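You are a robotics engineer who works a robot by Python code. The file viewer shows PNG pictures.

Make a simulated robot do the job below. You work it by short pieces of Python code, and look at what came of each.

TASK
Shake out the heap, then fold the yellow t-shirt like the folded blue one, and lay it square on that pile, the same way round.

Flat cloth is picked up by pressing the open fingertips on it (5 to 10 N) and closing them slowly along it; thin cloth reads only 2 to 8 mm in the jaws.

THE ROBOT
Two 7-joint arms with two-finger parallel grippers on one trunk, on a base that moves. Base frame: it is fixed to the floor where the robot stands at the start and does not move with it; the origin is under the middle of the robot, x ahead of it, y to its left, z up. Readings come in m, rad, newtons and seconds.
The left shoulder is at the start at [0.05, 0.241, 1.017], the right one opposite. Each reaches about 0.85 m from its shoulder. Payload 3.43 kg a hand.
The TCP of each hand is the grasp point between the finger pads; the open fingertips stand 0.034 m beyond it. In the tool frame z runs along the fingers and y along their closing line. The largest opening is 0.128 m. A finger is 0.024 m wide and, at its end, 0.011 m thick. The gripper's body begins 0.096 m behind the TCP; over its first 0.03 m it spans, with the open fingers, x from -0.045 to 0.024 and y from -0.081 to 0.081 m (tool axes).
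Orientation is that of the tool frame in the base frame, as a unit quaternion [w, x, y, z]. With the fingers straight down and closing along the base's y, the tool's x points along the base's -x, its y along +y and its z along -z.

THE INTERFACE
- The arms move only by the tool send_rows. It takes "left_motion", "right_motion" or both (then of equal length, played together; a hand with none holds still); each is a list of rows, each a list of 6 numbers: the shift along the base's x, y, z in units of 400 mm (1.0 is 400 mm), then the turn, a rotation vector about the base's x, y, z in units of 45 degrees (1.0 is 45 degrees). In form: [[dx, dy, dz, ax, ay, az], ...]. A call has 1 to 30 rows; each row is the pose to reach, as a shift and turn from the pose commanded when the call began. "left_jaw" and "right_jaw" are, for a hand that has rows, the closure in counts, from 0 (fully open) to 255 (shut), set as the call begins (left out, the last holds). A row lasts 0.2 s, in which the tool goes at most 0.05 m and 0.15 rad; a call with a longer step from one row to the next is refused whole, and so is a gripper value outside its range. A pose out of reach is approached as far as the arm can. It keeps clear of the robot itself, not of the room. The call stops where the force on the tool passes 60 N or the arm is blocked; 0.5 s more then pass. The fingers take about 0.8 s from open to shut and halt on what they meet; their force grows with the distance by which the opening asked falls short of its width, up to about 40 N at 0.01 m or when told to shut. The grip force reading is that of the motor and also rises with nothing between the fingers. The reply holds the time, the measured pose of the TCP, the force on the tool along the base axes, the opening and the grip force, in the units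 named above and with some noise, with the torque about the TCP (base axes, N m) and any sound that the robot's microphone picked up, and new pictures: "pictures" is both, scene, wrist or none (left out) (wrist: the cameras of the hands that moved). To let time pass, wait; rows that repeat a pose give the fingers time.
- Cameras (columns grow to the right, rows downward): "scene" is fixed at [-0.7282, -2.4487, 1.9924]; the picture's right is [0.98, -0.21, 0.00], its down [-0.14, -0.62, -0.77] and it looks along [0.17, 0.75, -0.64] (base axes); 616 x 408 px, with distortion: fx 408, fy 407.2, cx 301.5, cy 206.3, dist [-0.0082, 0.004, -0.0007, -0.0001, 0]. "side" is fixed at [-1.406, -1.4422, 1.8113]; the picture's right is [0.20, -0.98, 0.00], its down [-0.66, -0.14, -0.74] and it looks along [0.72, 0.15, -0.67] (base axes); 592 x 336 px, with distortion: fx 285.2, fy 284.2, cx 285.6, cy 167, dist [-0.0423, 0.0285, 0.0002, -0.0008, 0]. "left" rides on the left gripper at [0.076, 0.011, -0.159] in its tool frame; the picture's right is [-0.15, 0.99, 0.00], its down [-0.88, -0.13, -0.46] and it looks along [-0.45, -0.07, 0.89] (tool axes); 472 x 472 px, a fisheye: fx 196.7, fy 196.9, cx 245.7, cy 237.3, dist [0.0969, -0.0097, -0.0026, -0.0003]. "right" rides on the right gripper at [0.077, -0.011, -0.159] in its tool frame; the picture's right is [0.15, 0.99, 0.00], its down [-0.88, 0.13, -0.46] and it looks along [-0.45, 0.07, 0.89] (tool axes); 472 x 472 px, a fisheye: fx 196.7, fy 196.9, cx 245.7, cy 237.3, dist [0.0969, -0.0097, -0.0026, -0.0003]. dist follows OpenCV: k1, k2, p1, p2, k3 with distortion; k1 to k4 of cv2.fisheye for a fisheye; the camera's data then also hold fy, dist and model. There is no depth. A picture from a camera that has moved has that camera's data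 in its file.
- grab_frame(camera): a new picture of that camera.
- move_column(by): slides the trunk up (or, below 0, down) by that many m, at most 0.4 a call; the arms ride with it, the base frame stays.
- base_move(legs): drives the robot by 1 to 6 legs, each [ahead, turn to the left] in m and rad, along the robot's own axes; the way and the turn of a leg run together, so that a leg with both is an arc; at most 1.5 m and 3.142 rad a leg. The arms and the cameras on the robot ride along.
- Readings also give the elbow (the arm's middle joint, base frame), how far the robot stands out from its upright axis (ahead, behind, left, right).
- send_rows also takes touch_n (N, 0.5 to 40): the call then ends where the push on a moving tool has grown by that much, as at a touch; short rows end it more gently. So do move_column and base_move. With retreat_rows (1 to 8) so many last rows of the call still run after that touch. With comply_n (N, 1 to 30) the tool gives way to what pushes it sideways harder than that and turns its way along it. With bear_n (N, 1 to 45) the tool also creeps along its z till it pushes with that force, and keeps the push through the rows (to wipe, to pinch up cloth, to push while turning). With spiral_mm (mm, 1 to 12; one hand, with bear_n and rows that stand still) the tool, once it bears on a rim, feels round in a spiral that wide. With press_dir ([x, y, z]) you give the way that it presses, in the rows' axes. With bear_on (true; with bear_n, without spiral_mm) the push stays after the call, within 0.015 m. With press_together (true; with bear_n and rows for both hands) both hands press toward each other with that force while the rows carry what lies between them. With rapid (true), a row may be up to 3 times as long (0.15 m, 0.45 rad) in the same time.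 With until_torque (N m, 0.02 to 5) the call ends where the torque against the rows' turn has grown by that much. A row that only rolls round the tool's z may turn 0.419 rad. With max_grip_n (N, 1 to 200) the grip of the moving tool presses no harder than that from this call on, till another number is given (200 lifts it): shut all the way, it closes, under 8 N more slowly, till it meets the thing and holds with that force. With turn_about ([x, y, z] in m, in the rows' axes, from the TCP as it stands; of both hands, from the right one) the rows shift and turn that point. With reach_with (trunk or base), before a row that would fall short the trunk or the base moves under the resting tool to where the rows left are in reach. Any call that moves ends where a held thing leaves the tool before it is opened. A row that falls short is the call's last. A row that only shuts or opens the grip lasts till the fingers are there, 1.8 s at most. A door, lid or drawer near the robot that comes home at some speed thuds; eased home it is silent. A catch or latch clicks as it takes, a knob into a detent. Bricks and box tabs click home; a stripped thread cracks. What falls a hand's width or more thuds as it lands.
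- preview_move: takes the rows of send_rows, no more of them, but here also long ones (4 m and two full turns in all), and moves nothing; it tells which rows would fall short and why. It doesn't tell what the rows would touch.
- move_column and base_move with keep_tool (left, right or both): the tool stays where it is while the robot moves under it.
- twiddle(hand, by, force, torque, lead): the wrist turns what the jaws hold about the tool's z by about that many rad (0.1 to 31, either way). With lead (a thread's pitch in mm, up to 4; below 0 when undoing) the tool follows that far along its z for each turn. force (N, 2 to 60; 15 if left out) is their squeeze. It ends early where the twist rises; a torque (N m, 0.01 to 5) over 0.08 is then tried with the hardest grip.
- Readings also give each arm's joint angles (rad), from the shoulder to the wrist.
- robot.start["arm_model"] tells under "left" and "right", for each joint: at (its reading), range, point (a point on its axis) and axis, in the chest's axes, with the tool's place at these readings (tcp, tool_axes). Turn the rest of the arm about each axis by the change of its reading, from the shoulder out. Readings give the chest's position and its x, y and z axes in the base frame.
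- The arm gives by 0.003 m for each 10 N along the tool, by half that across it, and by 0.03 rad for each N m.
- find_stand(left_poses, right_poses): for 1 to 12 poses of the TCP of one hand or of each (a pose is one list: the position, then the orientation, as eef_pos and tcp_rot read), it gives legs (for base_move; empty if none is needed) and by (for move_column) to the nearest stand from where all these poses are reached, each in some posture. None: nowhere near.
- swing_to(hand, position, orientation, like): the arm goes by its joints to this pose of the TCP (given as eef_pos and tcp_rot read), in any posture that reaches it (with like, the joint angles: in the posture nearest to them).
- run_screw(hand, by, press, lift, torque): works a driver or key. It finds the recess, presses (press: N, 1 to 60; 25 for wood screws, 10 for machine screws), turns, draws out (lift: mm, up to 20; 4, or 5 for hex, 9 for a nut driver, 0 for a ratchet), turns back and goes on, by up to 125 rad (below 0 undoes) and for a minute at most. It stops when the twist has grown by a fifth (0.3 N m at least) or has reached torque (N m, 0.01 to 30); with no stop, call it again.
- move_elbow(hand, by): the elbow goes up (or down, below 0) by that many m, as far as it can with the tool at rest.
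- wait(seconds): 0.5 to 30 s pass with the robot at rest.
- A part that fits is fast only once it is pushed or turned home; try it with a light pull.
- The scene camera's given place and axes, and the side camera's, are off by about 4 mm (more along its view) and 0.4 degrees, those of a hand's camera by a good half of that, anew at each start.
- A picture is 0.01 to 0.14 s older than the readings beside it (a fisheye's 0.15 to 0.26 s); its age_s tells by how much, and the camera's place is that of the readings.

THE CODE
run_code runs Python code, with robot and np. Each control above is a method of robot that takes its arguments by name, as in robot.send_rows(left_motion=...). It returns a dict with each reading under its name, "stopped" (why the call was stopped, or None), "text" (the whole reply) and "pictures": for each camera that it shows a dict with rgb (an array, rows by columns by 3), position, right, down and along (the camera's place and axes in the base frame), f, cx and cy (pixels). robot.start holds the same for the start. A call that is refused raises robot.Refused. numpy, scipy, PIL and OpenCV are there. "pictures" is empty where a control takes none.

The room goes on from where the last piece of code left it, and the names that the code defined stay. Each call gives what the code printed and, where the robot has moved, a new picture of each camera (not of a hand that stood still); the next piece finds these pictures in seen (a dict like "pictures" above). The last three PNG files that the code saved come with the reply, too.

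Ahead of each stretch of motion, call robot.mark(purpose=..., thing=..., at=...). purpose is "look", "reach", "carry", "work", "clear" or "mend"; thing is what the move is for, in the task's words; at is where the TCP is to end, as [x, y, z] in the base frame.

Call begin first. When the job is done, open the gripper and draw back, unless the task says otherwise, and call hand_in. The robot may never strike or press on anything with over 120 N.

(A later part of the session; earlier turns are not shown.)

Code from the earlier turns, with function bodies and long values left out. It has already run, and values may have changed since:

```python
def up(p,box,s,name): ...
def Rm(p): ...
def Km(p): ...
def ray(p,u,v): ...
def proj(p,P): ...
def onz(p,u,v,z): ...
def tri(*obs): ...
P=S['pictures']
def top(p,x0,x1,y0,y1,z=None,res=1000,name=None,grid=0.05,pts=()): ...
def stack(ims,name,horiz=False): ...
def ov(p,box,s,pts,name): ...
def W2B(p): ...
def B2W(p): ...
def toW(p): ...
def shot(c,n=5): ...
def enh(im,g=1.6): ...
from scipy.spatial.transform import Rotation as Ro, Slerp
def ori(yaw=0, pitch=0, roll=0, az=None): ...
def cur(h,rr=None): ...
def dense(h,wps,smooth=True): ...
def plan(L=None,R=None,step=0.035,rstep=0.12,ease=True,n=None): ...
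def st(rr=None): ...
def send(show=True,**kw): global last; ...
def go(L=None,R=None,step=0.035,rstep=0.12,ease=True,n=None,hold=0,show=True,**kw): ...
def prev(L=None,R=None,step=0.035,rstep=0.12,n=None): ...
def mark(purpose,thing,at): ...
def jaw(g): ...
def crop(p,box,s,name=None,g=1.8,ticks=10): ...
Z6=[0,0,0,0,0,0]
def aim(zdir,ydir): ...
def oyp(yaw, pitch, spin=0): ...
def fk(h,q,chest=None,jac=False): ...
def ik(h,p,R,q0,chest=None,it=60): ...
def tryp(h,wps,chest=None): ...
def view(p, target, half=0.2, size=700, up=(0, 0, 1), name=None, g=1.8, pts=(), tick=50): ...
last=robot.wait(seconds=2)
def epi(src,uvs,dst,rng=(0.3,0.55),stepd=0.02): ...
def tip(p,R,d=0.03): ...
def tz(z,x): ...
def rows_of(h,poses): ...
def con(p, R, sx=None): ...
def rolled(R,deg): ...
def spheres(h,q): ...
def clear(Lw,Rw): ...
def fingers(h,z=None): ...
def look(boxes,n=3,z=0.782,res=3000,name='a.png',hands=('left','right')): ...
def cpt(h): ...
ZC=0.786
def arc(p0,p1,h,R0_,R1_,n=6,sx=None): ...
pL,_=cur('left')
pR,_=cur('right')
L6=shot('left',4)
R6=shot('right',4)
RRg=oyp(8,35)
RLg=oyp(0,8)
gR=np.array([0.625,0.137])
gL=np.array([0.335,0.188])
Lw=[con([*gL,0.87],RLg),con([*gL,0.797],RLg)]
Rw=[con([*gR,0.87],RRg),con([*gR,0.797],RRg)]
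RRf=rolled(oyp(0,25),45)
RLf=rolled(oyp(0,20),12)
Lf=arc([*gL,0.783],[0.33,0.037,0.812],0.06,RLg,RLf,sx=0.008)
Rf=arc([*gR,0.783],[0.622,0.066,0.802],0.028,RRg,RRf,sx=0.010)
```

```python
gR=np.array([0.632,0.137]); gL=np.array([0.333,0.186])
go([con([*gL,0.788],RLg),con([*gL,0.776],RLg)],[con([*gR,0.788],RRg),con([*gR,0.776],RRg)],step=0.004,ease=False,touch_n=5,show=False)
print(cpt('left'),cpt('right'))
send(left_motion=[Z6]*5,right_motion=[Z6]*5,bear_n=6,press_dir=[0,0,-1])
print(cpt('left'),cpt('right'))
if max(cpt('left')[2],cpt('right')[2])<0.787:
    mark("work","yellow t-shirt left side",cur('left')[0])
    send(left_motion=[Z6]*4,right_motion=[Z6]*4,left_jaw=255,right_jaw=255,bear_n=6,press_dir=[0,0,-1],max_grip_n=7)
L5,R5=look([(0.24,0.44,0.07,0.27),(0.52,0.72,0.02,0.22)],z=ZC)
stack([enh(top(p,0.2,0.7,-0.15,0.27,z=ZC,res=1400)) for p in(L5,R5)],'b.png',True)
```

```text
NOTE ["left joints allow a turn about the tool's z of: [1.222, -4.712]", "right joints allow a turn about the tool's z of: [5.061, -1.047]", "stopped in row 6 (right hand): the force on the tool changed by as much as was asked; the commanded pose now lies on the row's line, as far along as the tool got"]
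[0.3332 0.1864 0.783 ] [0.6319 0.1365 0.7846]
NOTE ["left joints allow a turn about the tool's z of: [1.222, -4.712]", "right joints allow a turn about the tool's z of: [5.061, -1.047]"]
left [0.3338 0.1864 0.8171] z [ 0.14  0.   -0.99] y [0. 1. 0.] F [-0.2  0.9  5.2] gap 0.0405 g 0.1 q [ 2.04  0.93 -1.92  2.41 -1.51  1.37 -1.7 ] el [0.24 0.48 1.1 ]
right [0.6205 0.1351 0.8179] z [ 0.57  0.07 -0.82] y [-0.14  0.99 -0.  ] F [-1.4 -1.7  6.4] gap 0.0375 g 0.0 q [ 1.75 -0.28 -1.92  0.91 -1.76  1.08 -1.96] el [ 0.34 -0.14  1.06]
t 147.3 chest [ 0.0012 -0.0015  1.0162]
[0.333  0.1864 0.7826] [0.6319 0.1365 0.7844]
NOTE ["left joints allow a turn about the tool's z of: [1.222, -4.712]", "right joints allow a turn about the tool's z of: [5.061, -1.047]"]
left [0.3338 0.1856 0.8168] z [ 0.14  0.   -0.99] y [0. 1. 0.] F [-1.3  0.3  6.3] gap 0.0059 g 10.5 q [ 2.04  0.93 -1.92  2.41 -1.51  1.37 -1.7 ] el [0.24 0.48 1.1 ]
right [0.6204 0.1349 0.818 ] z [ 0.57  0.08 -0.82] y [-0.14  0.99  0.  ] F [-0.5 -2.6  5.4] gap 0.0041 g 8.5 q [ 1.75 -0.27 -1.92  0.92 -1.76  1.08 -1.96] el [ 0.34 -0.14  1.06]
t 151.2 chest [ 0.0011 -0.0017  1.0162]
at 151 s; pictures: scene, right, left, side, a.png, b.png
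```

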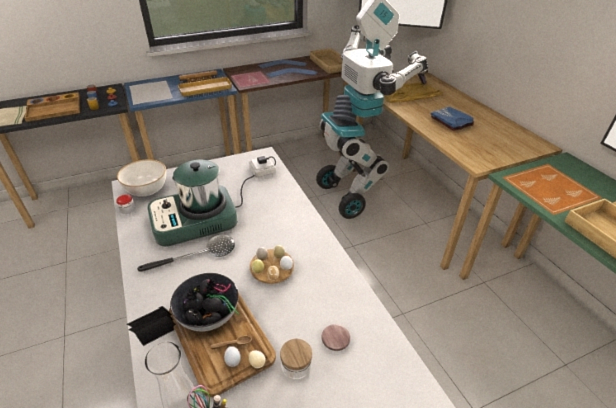

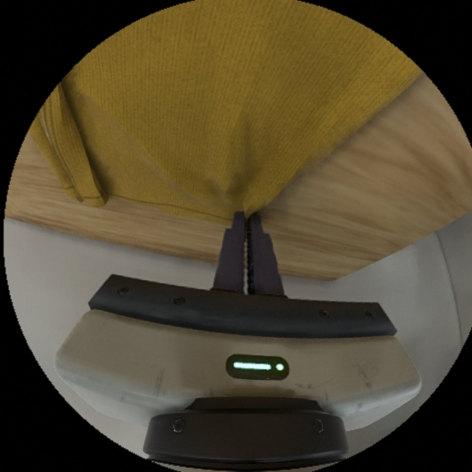

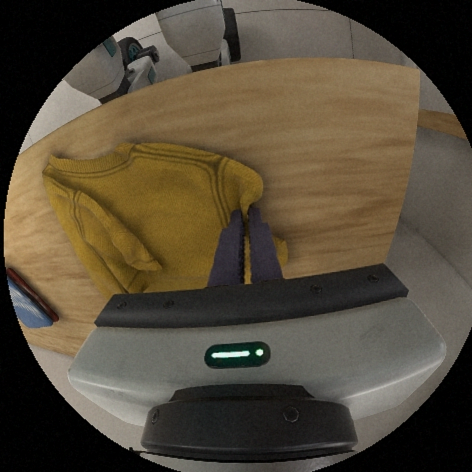

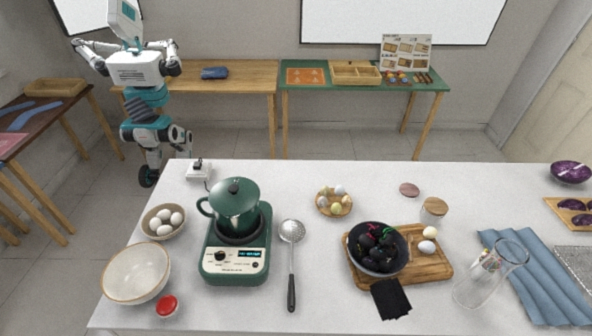

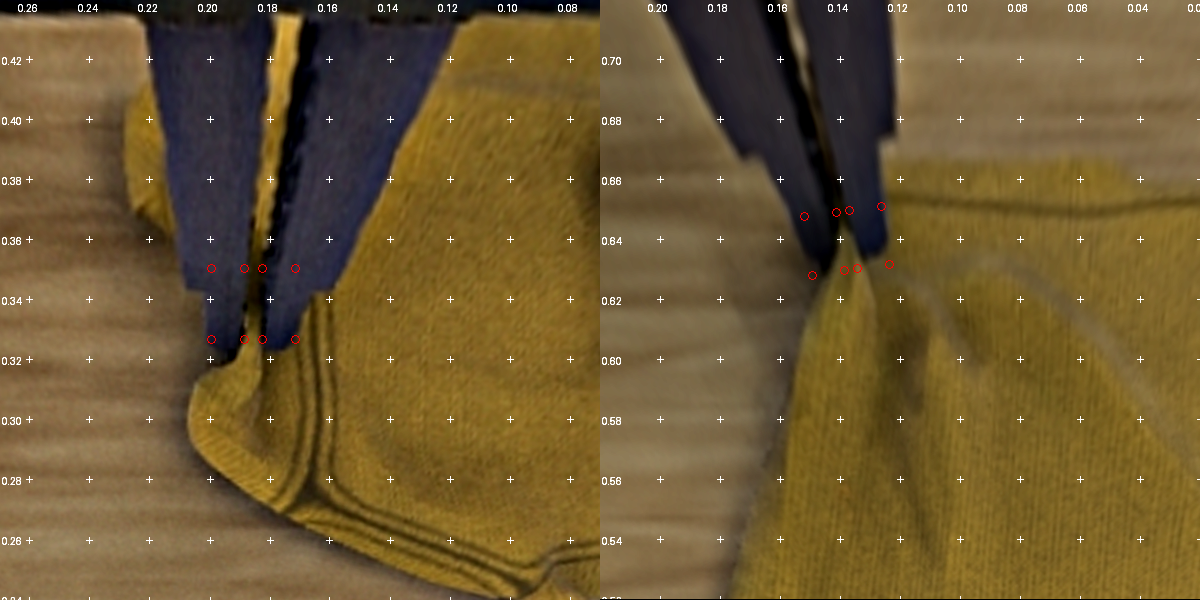

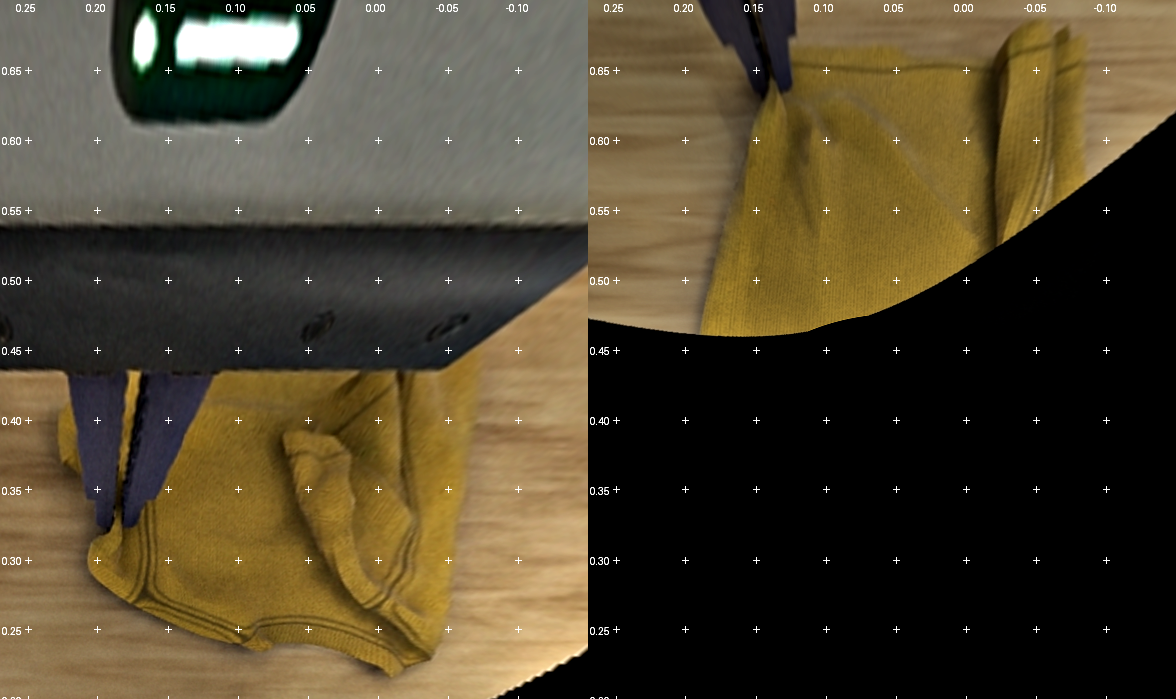

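```python
Lw=arc(cpt('left'),[0.326,0.058,0.808],0.05,RLg,RLf,sx=0.008); Rw=arc(cpt('right'),[0.628,0.065,0.802],0.028,RRg,RRf,sx=0.010)
mark("work","fold the yellow t-shirt's left side",Lw[-1][0])
go(Lw,Rw,step=0.018,max_grip_n=12)
L5=shot('left',3);R5=shot('right',3)
stack([enh(top(p,0.2,0.7,-0.15,0.25,z=0.792,res=1600)) for p in(L5,R5)],'b.png',True)
print(L5['position'],R5['position'])
```

```text
NOTE ["left joints allow a turn about the tool's z of: [1.745, -4.712]", "right joints allow a turn about the tool's z of: [4.887, -1.047]"]
left [0.3218 0.0512 0.839 ] z [ 0.34  0.19 -0.92] y [0.   0.98 0.21] F [-0.7  0.7 -1. ] gap 0.0059 g 10.3 q [ 2.14  0.17 -1.83  2.24 -1.45  1.44 -1.19] el [0.32 0.27 1.18]
right [0.6237 0.0406 0.8226] z [ 0.42  0.64 -0.65] y [0.   0.71 0.7 ] F [-0.1 -1.9 -0.3] gap 0.0038 g 11.1 q [ 1.54  0.4  -1.66  1.39 -1.57  0.6  -1.98] el [ 0.34 -0.35  1.01]
t 154.0 chest [ 0.002  -0.0012  1.016 ]
[0.1946 0.0375 0.9633] [ 0.4871 -0.0465  0.8952]
at 154 s; pictures: scene, right, left, side, b.png
```

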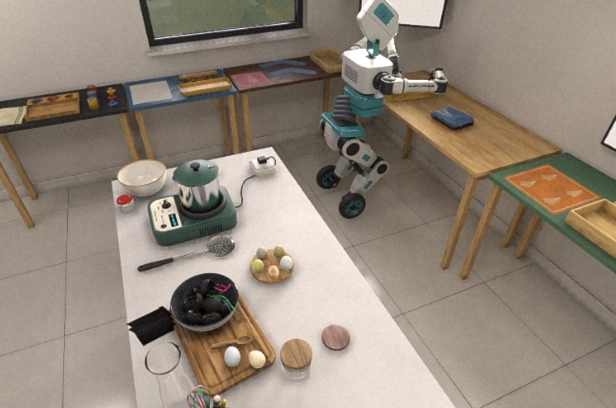

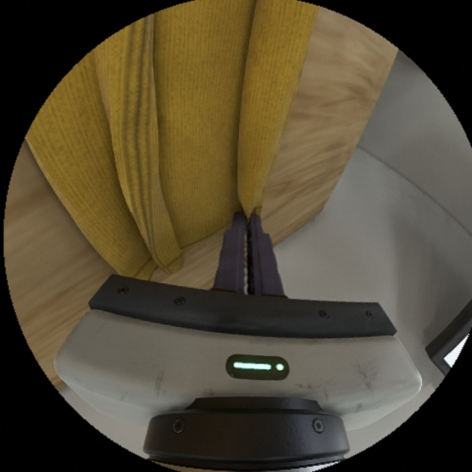

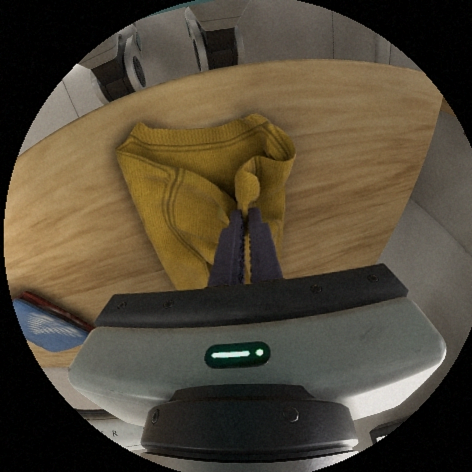

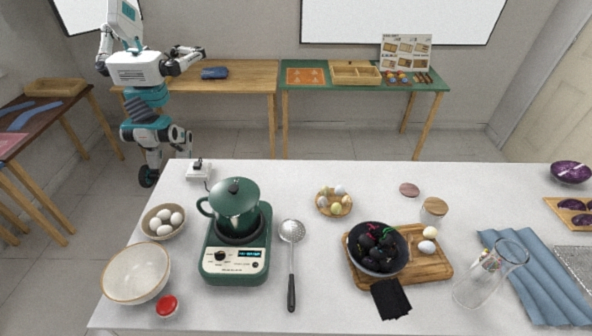

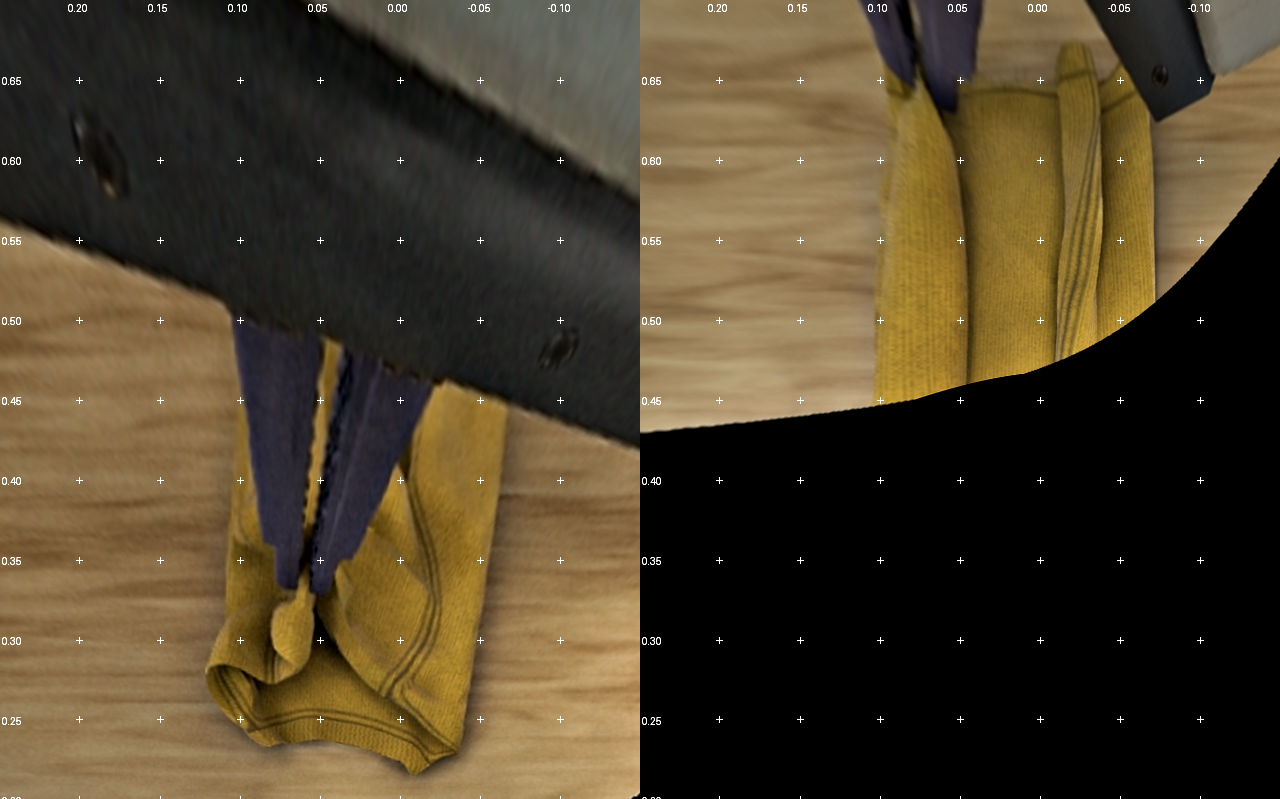

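```python
RLf2=rolled(oyp(0,16),24)
Lw=[con([0.322,0.071,0.803],RLf2,0.008)];Rw=[con([0.628,0.069,0.801],RRf,0.010)]
prev(Lw,Rw)
go(Lw,Rw,n=3,ease=False,show=False)
mark("clear","yellow t-shirt left side",[0.40,0.14,0.97])
send(left_motion=[Z6]*2,right_motion=[Z6]*2,left_jaw=jaw(0.028),right_jaw=jaw(0.022),max_grip_n=200,show=False)
pL,_=cur('left');pR,_=cur('right')
Lw=[(pL+[-0.003,-0.025,0.035],RLf2),([0.35,0.07,0.93],rolled(oyp(0,12),8)),([0.42,0.16,0.97],oyp(0,8))]
Rw=[(pR+[0,-0.035,0.03],RRf),([0.55,-0.06,0.92],rolled(oyp(0,18),22)),([0.44,-0.12,0.97],oyp(0,8))]
clear(Lw,Rw)
go(Lw,Rw,step=0.035)
L6=shot('left',5);R6=shot('right',5);Sc2=shot('scene',4)
stack([enh(top(p,0.2,0.7,-0.12,0.18,z=0.792,res=1800)) for p in(L6,R6)],'b.png',True)
view(Sc2,[0.45,0.03,0.8],0.25,name='c.png');
```

```text
every row is in reach
NOTE ["left joints allow a turn about the tool's z of: [1.745, -4.538]", "right joints allow a turn about the tool's z of: [4.887, -1.047]"]
NOTE ["left joints allow a turn about the tool's z of: [1.745, -4.538]", "right joints allow a turn about the tool's z of: [4.887, -1.047]"]
gaps [0.131, 0.132, 0.092, 0.08, 0.071, 0.087]
NOTE ["left joints allow a turn about the tool's z of: [1.047, -5.411]", "right joints allow a turn about the tool's z of: [5.411, -1.047]"]
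left [0.4201 0.1601 0.9693] z [ 0.14 -0.   -0.99] y [ 0.  1. -0.] F [-0.6  0.1  1.1] gap 0.0278 g 0.0 q [ 2.14  0.72 -1.64  1.89 -1.2   1.67 -1.96] el [0.26 0.43 1.15]
right [ 0.4397 -0.1209  0.9694] z [ 0.14  0.   -0.99] y [-0.  1.  0.] F [ 0.6 -1.7 -0.8] gap 0.0219 g 0.0 q [ 2.13  0.56 -1.66  1.76 -1.2   1.64 -1.95] el [ 0.28 -0.39  1.16]
t 158.7 chest [ 0.002  -0.0014  1.0161]
at 159 s; pictures: scene, right, left, side, b.png, c.png
```

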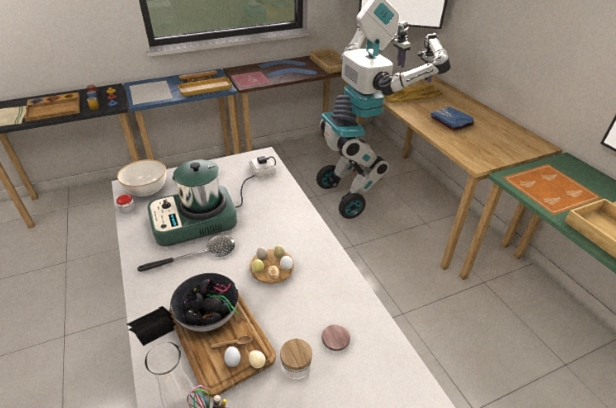

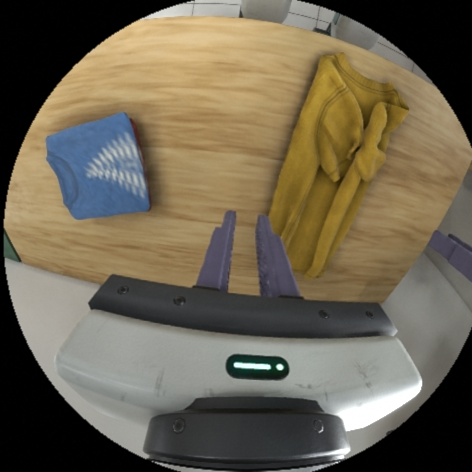

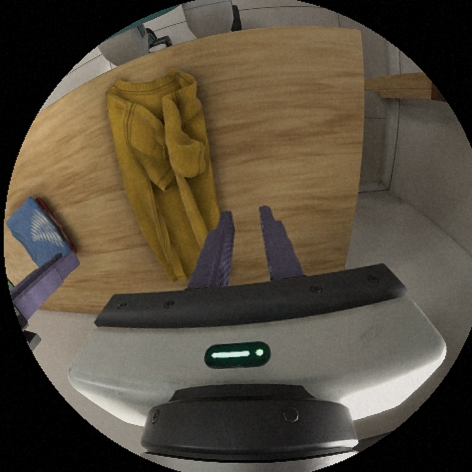

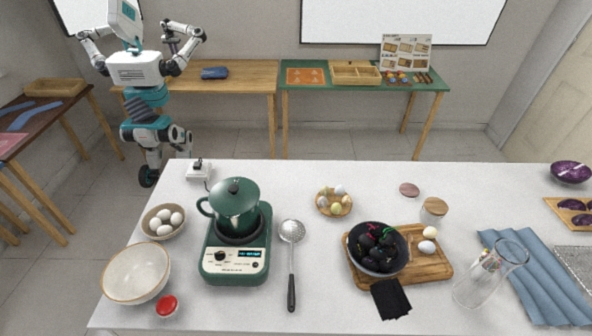

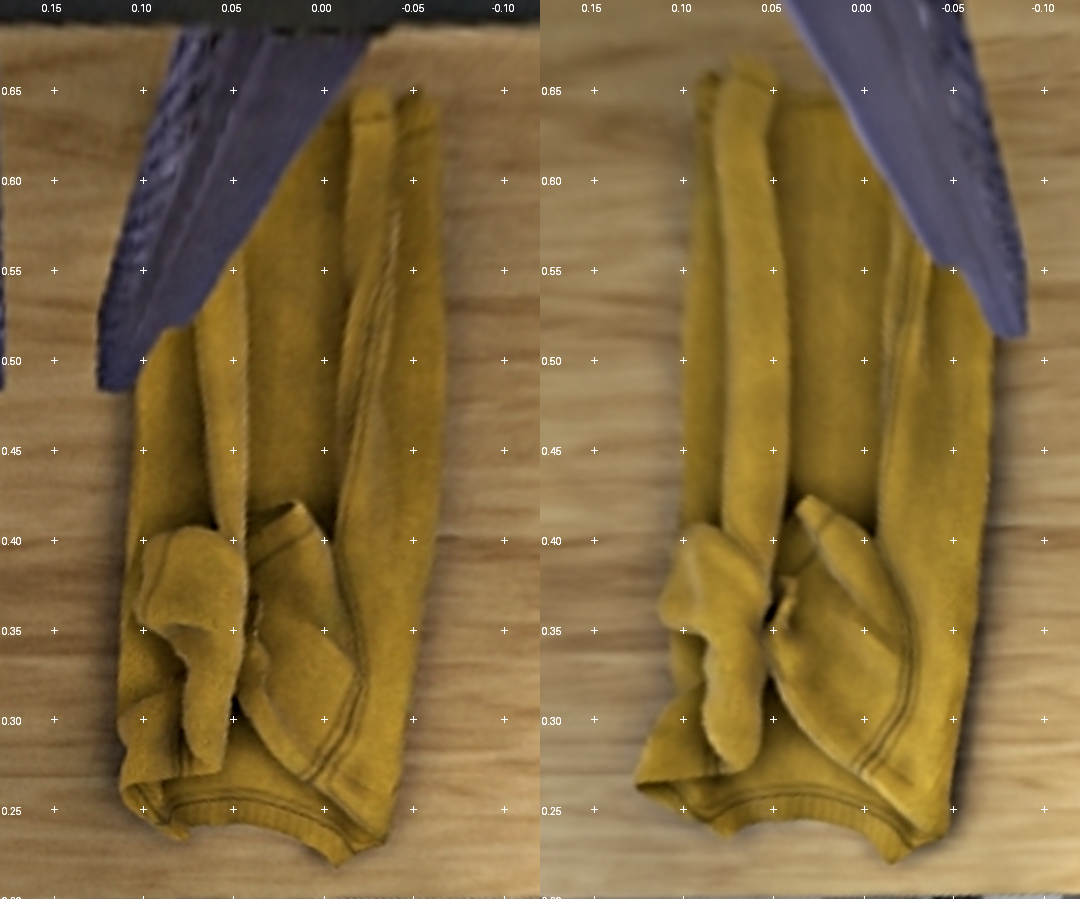

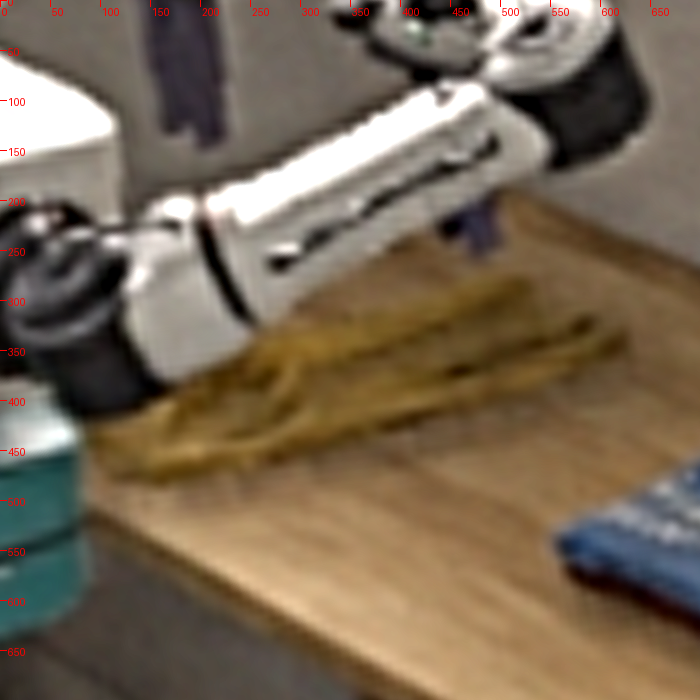

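```python
def tp(a,b,z=0.792,p=None):  # a top-view point back to a pixel
    return (p,*proj(p,np.array([a,b,z])))
for n,l,r_ in [('lump far',(0.406,0.072),(0.409,0.088)),('cuff',(0.357,0.103),(0.36,0.111)),('pleat near',(0.272,0.062),(0.272,0.068)),('loop',(0.267,0.11),(0.264,0.125)),('R cuff',(0.421,0.014),(0.425,0.03)),('neck R',(0.22,-0.007),(0.221,-0.016)),('neck L',(0.234,0.079),(0.236,0.074)),('sh R',(0.233,-0.033),(0.236,-0.043)),('seamR',(0.266,0.008),(0.265,0.001))]:
    print(n,tri(tp(*l,p=L6),tp(*r_,p=R6)))
stack([view(p,[0.33,0.06,0.8],0.11,up=(1,0,0),g=2.2)['im'] for p in(L6,R6)],'a.png',True)
```

```text
lump far (array([0.4038, 0.0768, 0.8078]), [0.0019, 0.0019])
cuff (array([0.3578, 0.1048, 0.8   ]), [0.0017, 0.0017])
pleat near (array([0.2732, 0.0641, 0.7982]), [0.0002, 0.0002])
loop (array([0.2686, 0.1128, 0.8073]), [0.0009, 0.0009])
R cuff (array([0.4185, 0.0216, 0.8079]), [0.0023, 0.0023])
neck R (array([ 0.2171, -0.0124,  0.7821]), [0.0002, 0.0002])
neck L (array([0.2334, 0.0776, 0.7866]), [0.0008, 0.0008])
sh R (array([ 0.2312, -0.0398,  0.7807]), [0.0011, 0.0011])
seamR (array([0.264 , 0.0041, 0.7845]), [0.0008, 0.0008])
at 159 s; pictures: a.png
```

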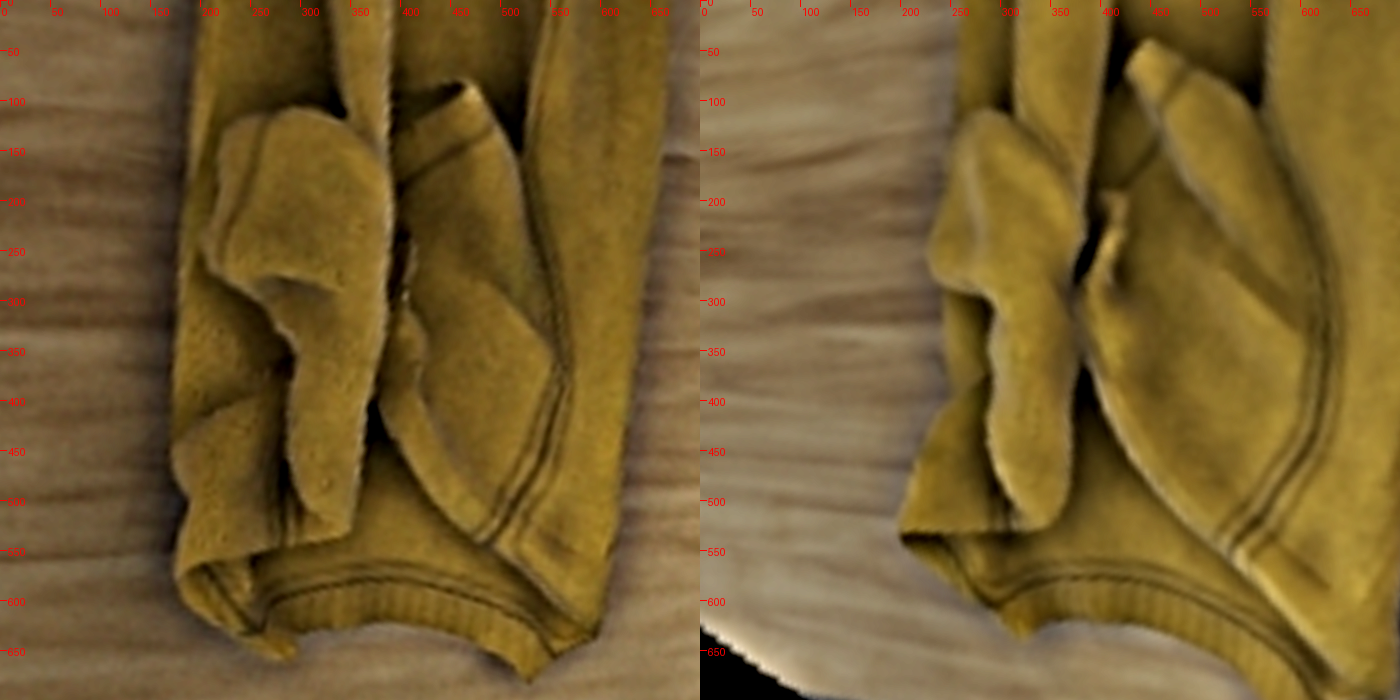

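```python
RLg=oyp(-74,27,-180); RRg=oyp(68,27,180)
gL=np.array([0.642,0.079]); gR=np.array([0.638,-0.052])
def via(h,Rg,t): return Slerp([0,1],Ro.concatenate([cur(h)[1],Rg]))(t)
Lw=[([0.54,0.14,0.93],via('left',RLg,0.6)),con([*gL,0.85],RLg),con([*gL,0.815],RLg)]
Rw=[([0.54,-0.11,0.93],via('right',RRg,0.6)),con([*gR,0.85],RRg),con([*gR,0.815],RRg)]
clear(Lw,Rw);prev(Lw+[con([*gL,0.778],RLg)],Rw+[con([*gR,0.778],RRg)],rstep=0.135);tryp('left',Lw);tryp('right',Rw)
for uv in [(275,148),(111,180),(385,317)]: print(B2W(onz(P['scene'],*uv,0.77)),B2W(onz(P['scene'],*uv,0.9)))
print(B2W(tri((P['scene'],275,148),(P['side'],168,158))[0]))
```

```text
gaps [0.13, 0.162, 0.128, 0.076, 0.076, 0.076]
every row is in reach
left [0.54 0.14 0.93] err 0.000 [ 1.95  0.59 -1.72  1.34 -1.1   1.49 -1.29] el [0.3  0.39 1.11]
left [0.64  0.085 0.885] err 0.000 [ 1.76  0.36 -1.69  0.91 -1.08  1.3  -0.77] el [0.35 0.33 1.07]
left [0.64  0.085 0.85 ] err 0.000 [ 1.68  0.38 -1.65  0.94 -1.15  1.26 -0.77] el [0.35 0.33 1.05]
right [ 0.54 -0.11  0.93] err 0.000 [ 1.95  0.51 -1.73  1.34 -1.1   1.44 -1.17] el [ 0.31 -0.38  1.12]
right [ 0.636 -0.058  0.885] err 0.000 [ 1.77  0.32 -1.7   0.98 -1.13  1.22 -0.58] el [ 0.35 -0.32  1.07]
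right [ 0.636 -0.058  0.85 ] err 0.000 [ 1.69  0.33 -1.65  1.01 -1.21  1.19 -0.56] el [ 0.35 -0.33  1.05]
[-0.6818 -0.2675  0.77  ] [-0.7496 -0.4691  0.9   ]
[-1.5585 -0.2332  0.77  ] [-1.533  -0.4385  0.9   ]
[-0.7124 -1.4864  0.77  ] [-0.777  -1.5584  0.9   ]
[-0.7389 -0.4408  0.885 ]
at 159 s; pictures: scene, side
```

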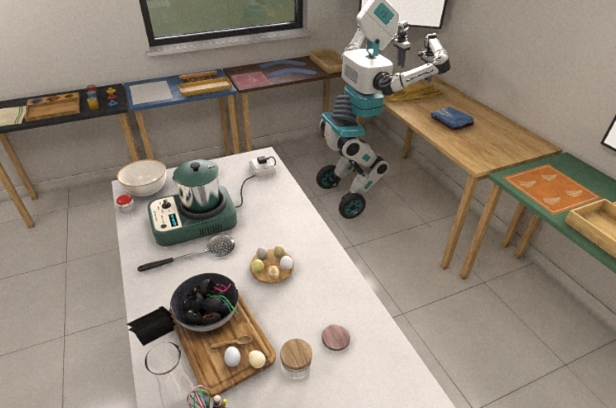

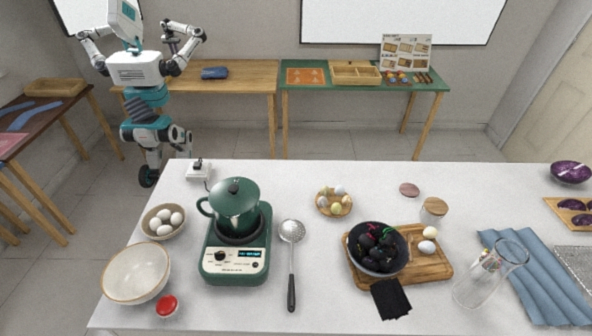

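```python
mark("reach","yellow t-shirt hem",Lw[-1][0])
go(Lw,Rw,step=0.035,rstep=0.135,left_jaw=jaw(0.042),right_jaw=jaw(0.042))
L5,R5=look([(0.54,0.72,-0.11,0.13),(0.54,0.72,-0.11,0.13)],z=0.79,n=4)
```

```text
NOTE ["left joints allow a turn about the tool's z of: [2.269, -4.014]", "right joints allow a turn about the tool's z of: [3.84, -2.443]"]
left [0.6401 0.0843 0.85  ] z [ 0.12 -0.44 -0.89] y [-0.96 -0.27  0.01] F [-0.3  1.2  1.2] gap 0.0418 g 0.0 q [ 1.74  0.36 -1.79  0.94 -1.01  1.2  -0.8 ] el [0.35 0.33 1.06]
right [ 0.6357 -0.0572  0.8492] z [ 0.17  0.42 -0.89] y [ 0.93 -0.37  0.  ] F [-0.3 -1.6  0.7] gap 0.0418 g 0.0 q [ 1.77  0.32 -1.83  1.01 -1.04  1.12 -0.61] el [ 0.35 -0.32  1.07]
t 162.6 chest [ 0.0019 -0.0013  1.0164]
at 163 s; pictures: scene, right, left, side, a.png
```

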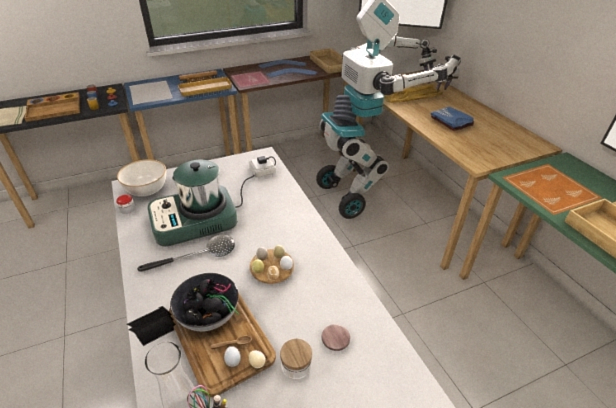

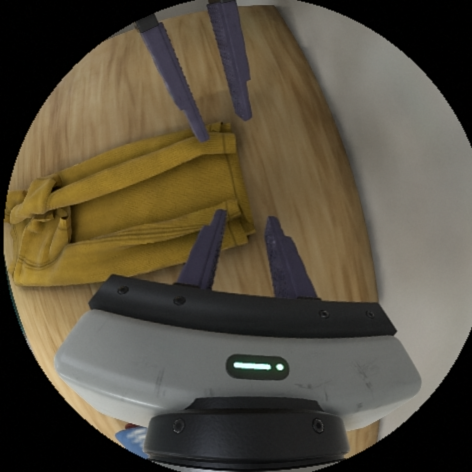

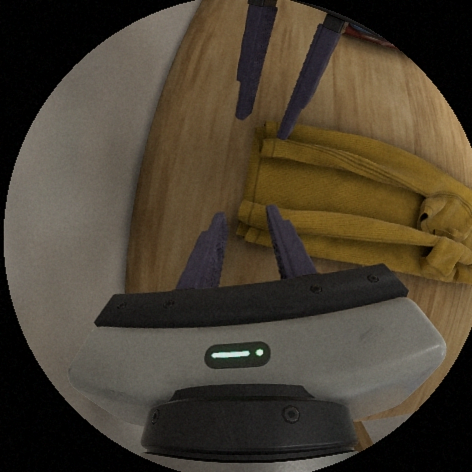

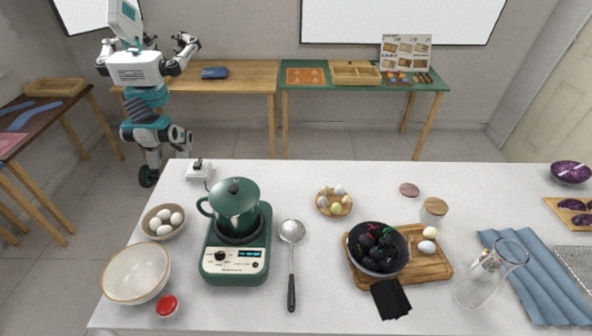

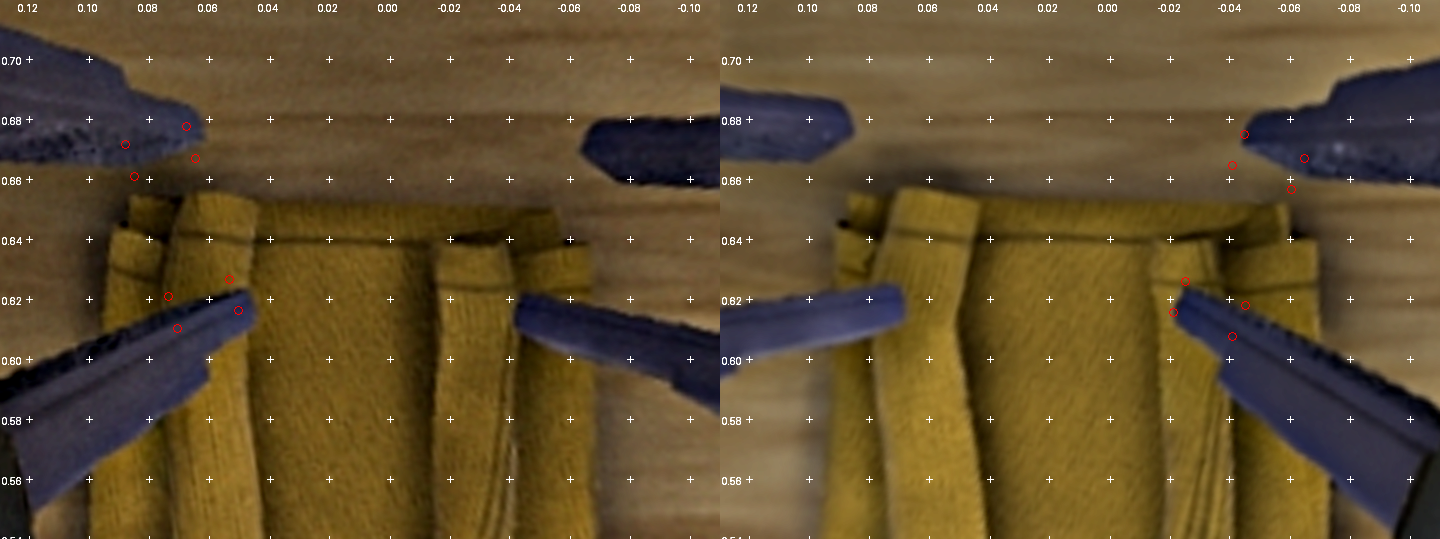

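```python
gL=np.array([0.640,0.079]); gR=np.array([0.634,-0.051])
go([con([*gL,0.792],RLg)],[con([*gR,0.792],RRg)],step=0.012,ease=False,show=False)
go([con([*gL,0.776],RLg)],[con([*gR,0.777],RRg)],step=0.004,ease=False,touch_n=5,show=False)
print(cpt('left'),cpt('right'))
send(left_motion=[Z6]*5,right_motion=[Z6]*5,bear_n=6,press_dir=[0,0,-1])
print(cpt('left'),cpt('right'))
if max(cpt('left')[2],cpt('right')[2])<0.789:
    mark("work","yellow t-shirt hem",cur('left')[0])
    send(left_motion=[Z6]*4,right_motion=[Z6]*4,left_jaw=255,right_jaw=255,bear_n=6,press_dir=[0,0,-1],max_grip_n=7)
L5,R5=look([(0.54,0.72,-0.11,0.13),(0.54,0.72,-0.11,0.13)],z=0.79,n=4)
```

```text
NOTE ["left joints allow a turn about the tool's z of: [2.269, -4.014]", "right joints allow a turn about the tool's z of: [3.84, -2.443]"]
NOTE ["left joints allow a turn about the tool's z of: [2.269, -4.014]", "right joints allow a turn about the tool's z of: [3.84, -2.443]", "stopped in row 5 (right hand): the force on the tool changed by as much as was asked; the commanded pose now lies on the row's line, as far along as the tool got"]
[0.6401 0.0796 0.7858] [ 0.6335 -0.0509  0.7864]
NOTE ["left joints allow a turn about the tool's z of: [2.269, -4.014]", "right joints allow a turn about the tool's z of: [3.84, -2.443]"]
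left [0.638  0.0861 0.8204] z [ 0.13 -0.44 -0.89] y [-0.96 -0.28 -0.  ] F [0.4 0.4 5.8] gap 0.0418 g 0.1 q [ 1.7   0.39 -1.8   0.98 -1.03  1.14 -0.8 ] el [0.35 0.34 1.05]
right [ 0.631  -0.0572  0.8206] z [ 0.17  0.42 -0.89] y [ 0.93 -0.37  0.  ] F [-1.  -0.3  5.4] gap 0.0418 g 0.1 q [ 1.73  0.34 -1.84  1.05 -1.07  1.06 -0.6 ] el [ 0.35 -0.33  1.06]
t 166.1 chest [ 0.0013 -0.0013  1.0164]
[0.6399 0.0796 0.7856] [ 0.6335 -0.0511  0.7858]
NOTE ["left joints allow a turn about the tool's z of: [2.269, -4.014]", "right joints allow a turn about the tool's z of: [3.84, -2.443]"]
left [0.6385 0.085  0.8202] z [ 0.13 -0.44 -0.89] y [-0.96 -0.28 -0.  ] F [-1.1  0.1  6.9] gap 0.0046 g 8.6 q [ 1.7   0.38 -1.8   0.97 -1.04  1.14 -0.8 ] el [0.35 0.33 1.05]
right [ 0.6305 -0.0562  0.8206] z [ 0.16  0.43 -0.89] y [ 0.93 -0.37 -0.01] F [-0.3 -0.3  5.7] gap 0.0043 g 9.2 q [ 1.72  0.33 -1.83  1.04 -1.07  1.06 -0.6 ] el [ 0.35 -0.33  1.06]
t 169.9 chest [ 0.0011 -0.0012  1.0164]
at 170 s; pictures: scene, right, left, side, a.png
```

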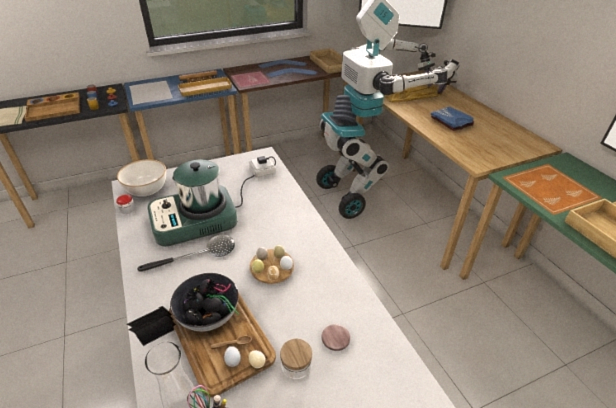

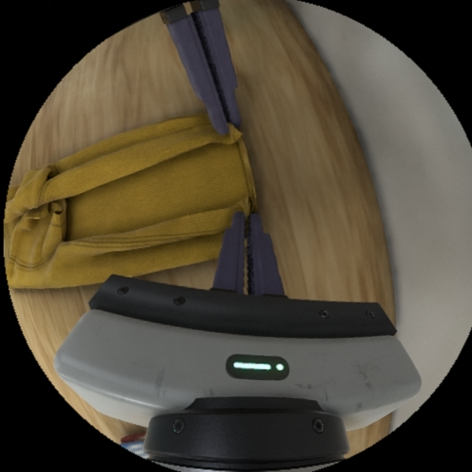

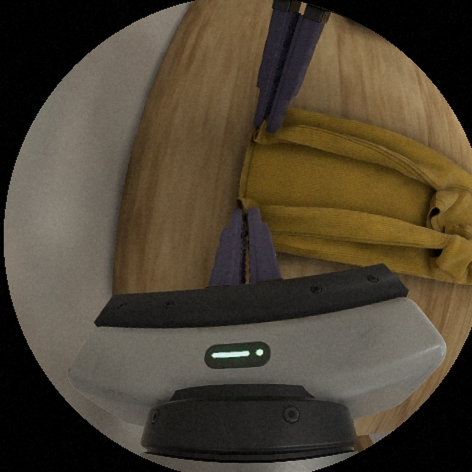

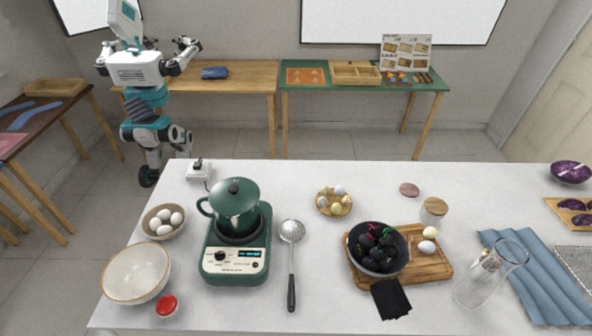

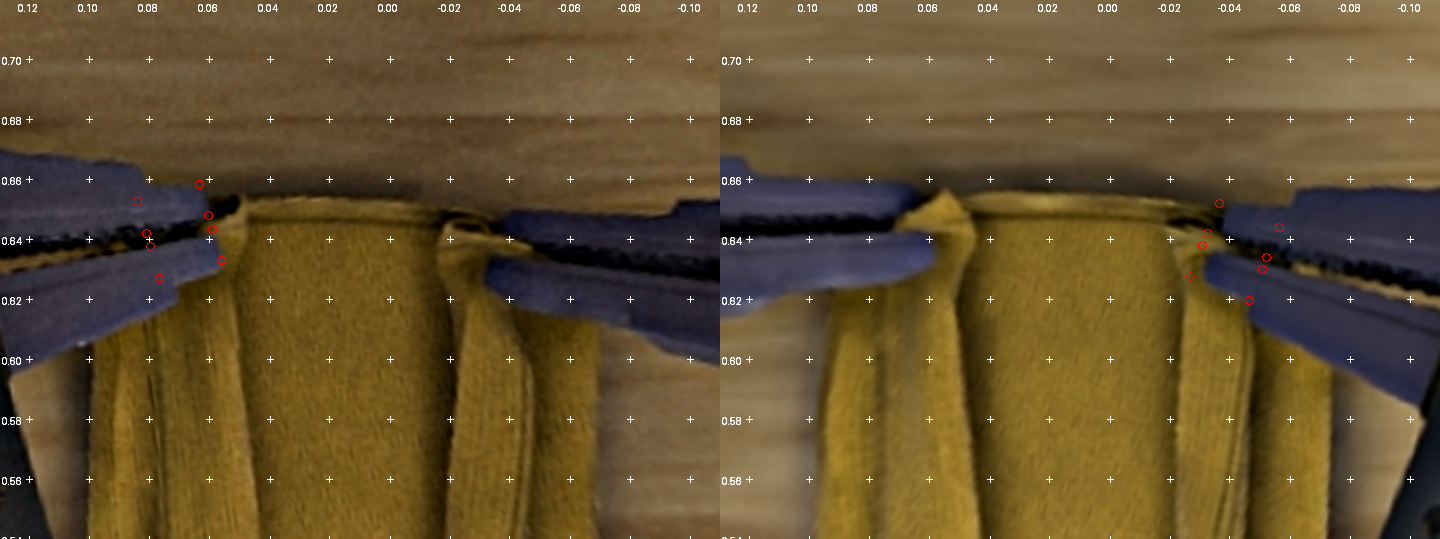

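```python
p0L=cpt('left');p0R=cpt('right')
p1L=np.array([0.27,0.101,0.80]);p1R=np.array([0.261,-0.029,0.80])
def foldpt(p0,p1,th,h=0.172):
    s=(1-np.cos(np.radians(th)))/2; p=p0+(p1-p0)*s; p[2]+=h*np.sin(np.radians(th)); return p
def pit(R,deg): return Ro.from_rotvec(np.radians([0,-deg,0]))*R
Lw=[con(foldpt(p0L,p1L,th),RLg,-0.01) for th in(15,32,50,68)];Rw=[con(foldpt(p0R,p1R,th),RRg,-0.01) for th in(15,32,50,68)]
print(con(p0L,RLg,-0.01)[0],cur('left')[0])
mark("work","fold the yellow t-shirt in half",con(p1L,RLg,-0.01)[0])
go(Lw,Rw,step=0.022,max_grip_n=14)
if min(last['left_finger_gap'],last['right_finger_gap'])>0.002 and not last['stopped']:
    last=robot.base_move(legs=[[-0.14,0]]); st(); print(last['robot x, y, heading'])
L5=shot('left',3);R5=shot('right',3);Sc2=shot('scene',3)
stack([enh(top(p,0.17,0.6,-0.12,0.18,z=0.786,res=1800)) for p in(L5,R5)],'b.png',True)
view(Sc2,[0.4,0.03,0.86],0.25,name='c.png');
```

```text
[0.6386 0.085  0.8202] [0.6385 0.085  0.8202]
NOTE ["left joints allow a turn about the tool's z of: [2.618, -3.84]", "right joints allow a turn about the tool's z of: [3.665, -2.793]"]
left [0.5229 0.0923 0.9798] z [ 0.12 -0.43 -0.89] y [-0.96 -0.27  0.  ] F [ 0.6  0.7 -0.3] gap 0.0041 g 13.9 q [ 2.06  0.63 -1.74  1.49 -0.99  1.3  -0.45] el [0.29 0.41 1.14]
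right [ 0.5146 -0.0505  0.98  ] z [ 0.17  0.42 -0.89] y [ 0.93 -0.38  0.  ] F [ 1.  -1.2 -1.3] gap 0.0041 g 14.2 q [ 2.1   0.53 -1.77  1.53 -1.02  1.21 -0.23] el [ 0.29 -0.38  1.15]
t 172.7 chest [ 0.002  -0.0013  1.016 ]
left [0.3853 0.0925 0.9799] z [ 0.12 -0.43 -0.89] y [-0.96 -0.27  0.  ] F [-0.7  1.5 -0.1] gap 0.0041 g 14.2 q [ 2.06  0.63 -1.74  1.49 -0.99  1.3  -0.45] el [0.15 0.41 1.14]
right [ 0.3773 -0.0501  0.9797] z [ 0.17  0.42 -0.89] y [ 0.93 -0.38  0.  ] F [ 0.3 -1.4 -0.2] gap 0.0041 g 14.6 q [ 2.1   0.53 -1.77  1.53 -1.02  1.21 -0.23] el [ 0.15 -0.38  1.15]
t 174.3 chest [-0.1356 -0.0004  1.0161]
[0.0435, -0.1072, 0.176]
at 175 s; pictures: scene, right, left, side, b.png, c.png
```

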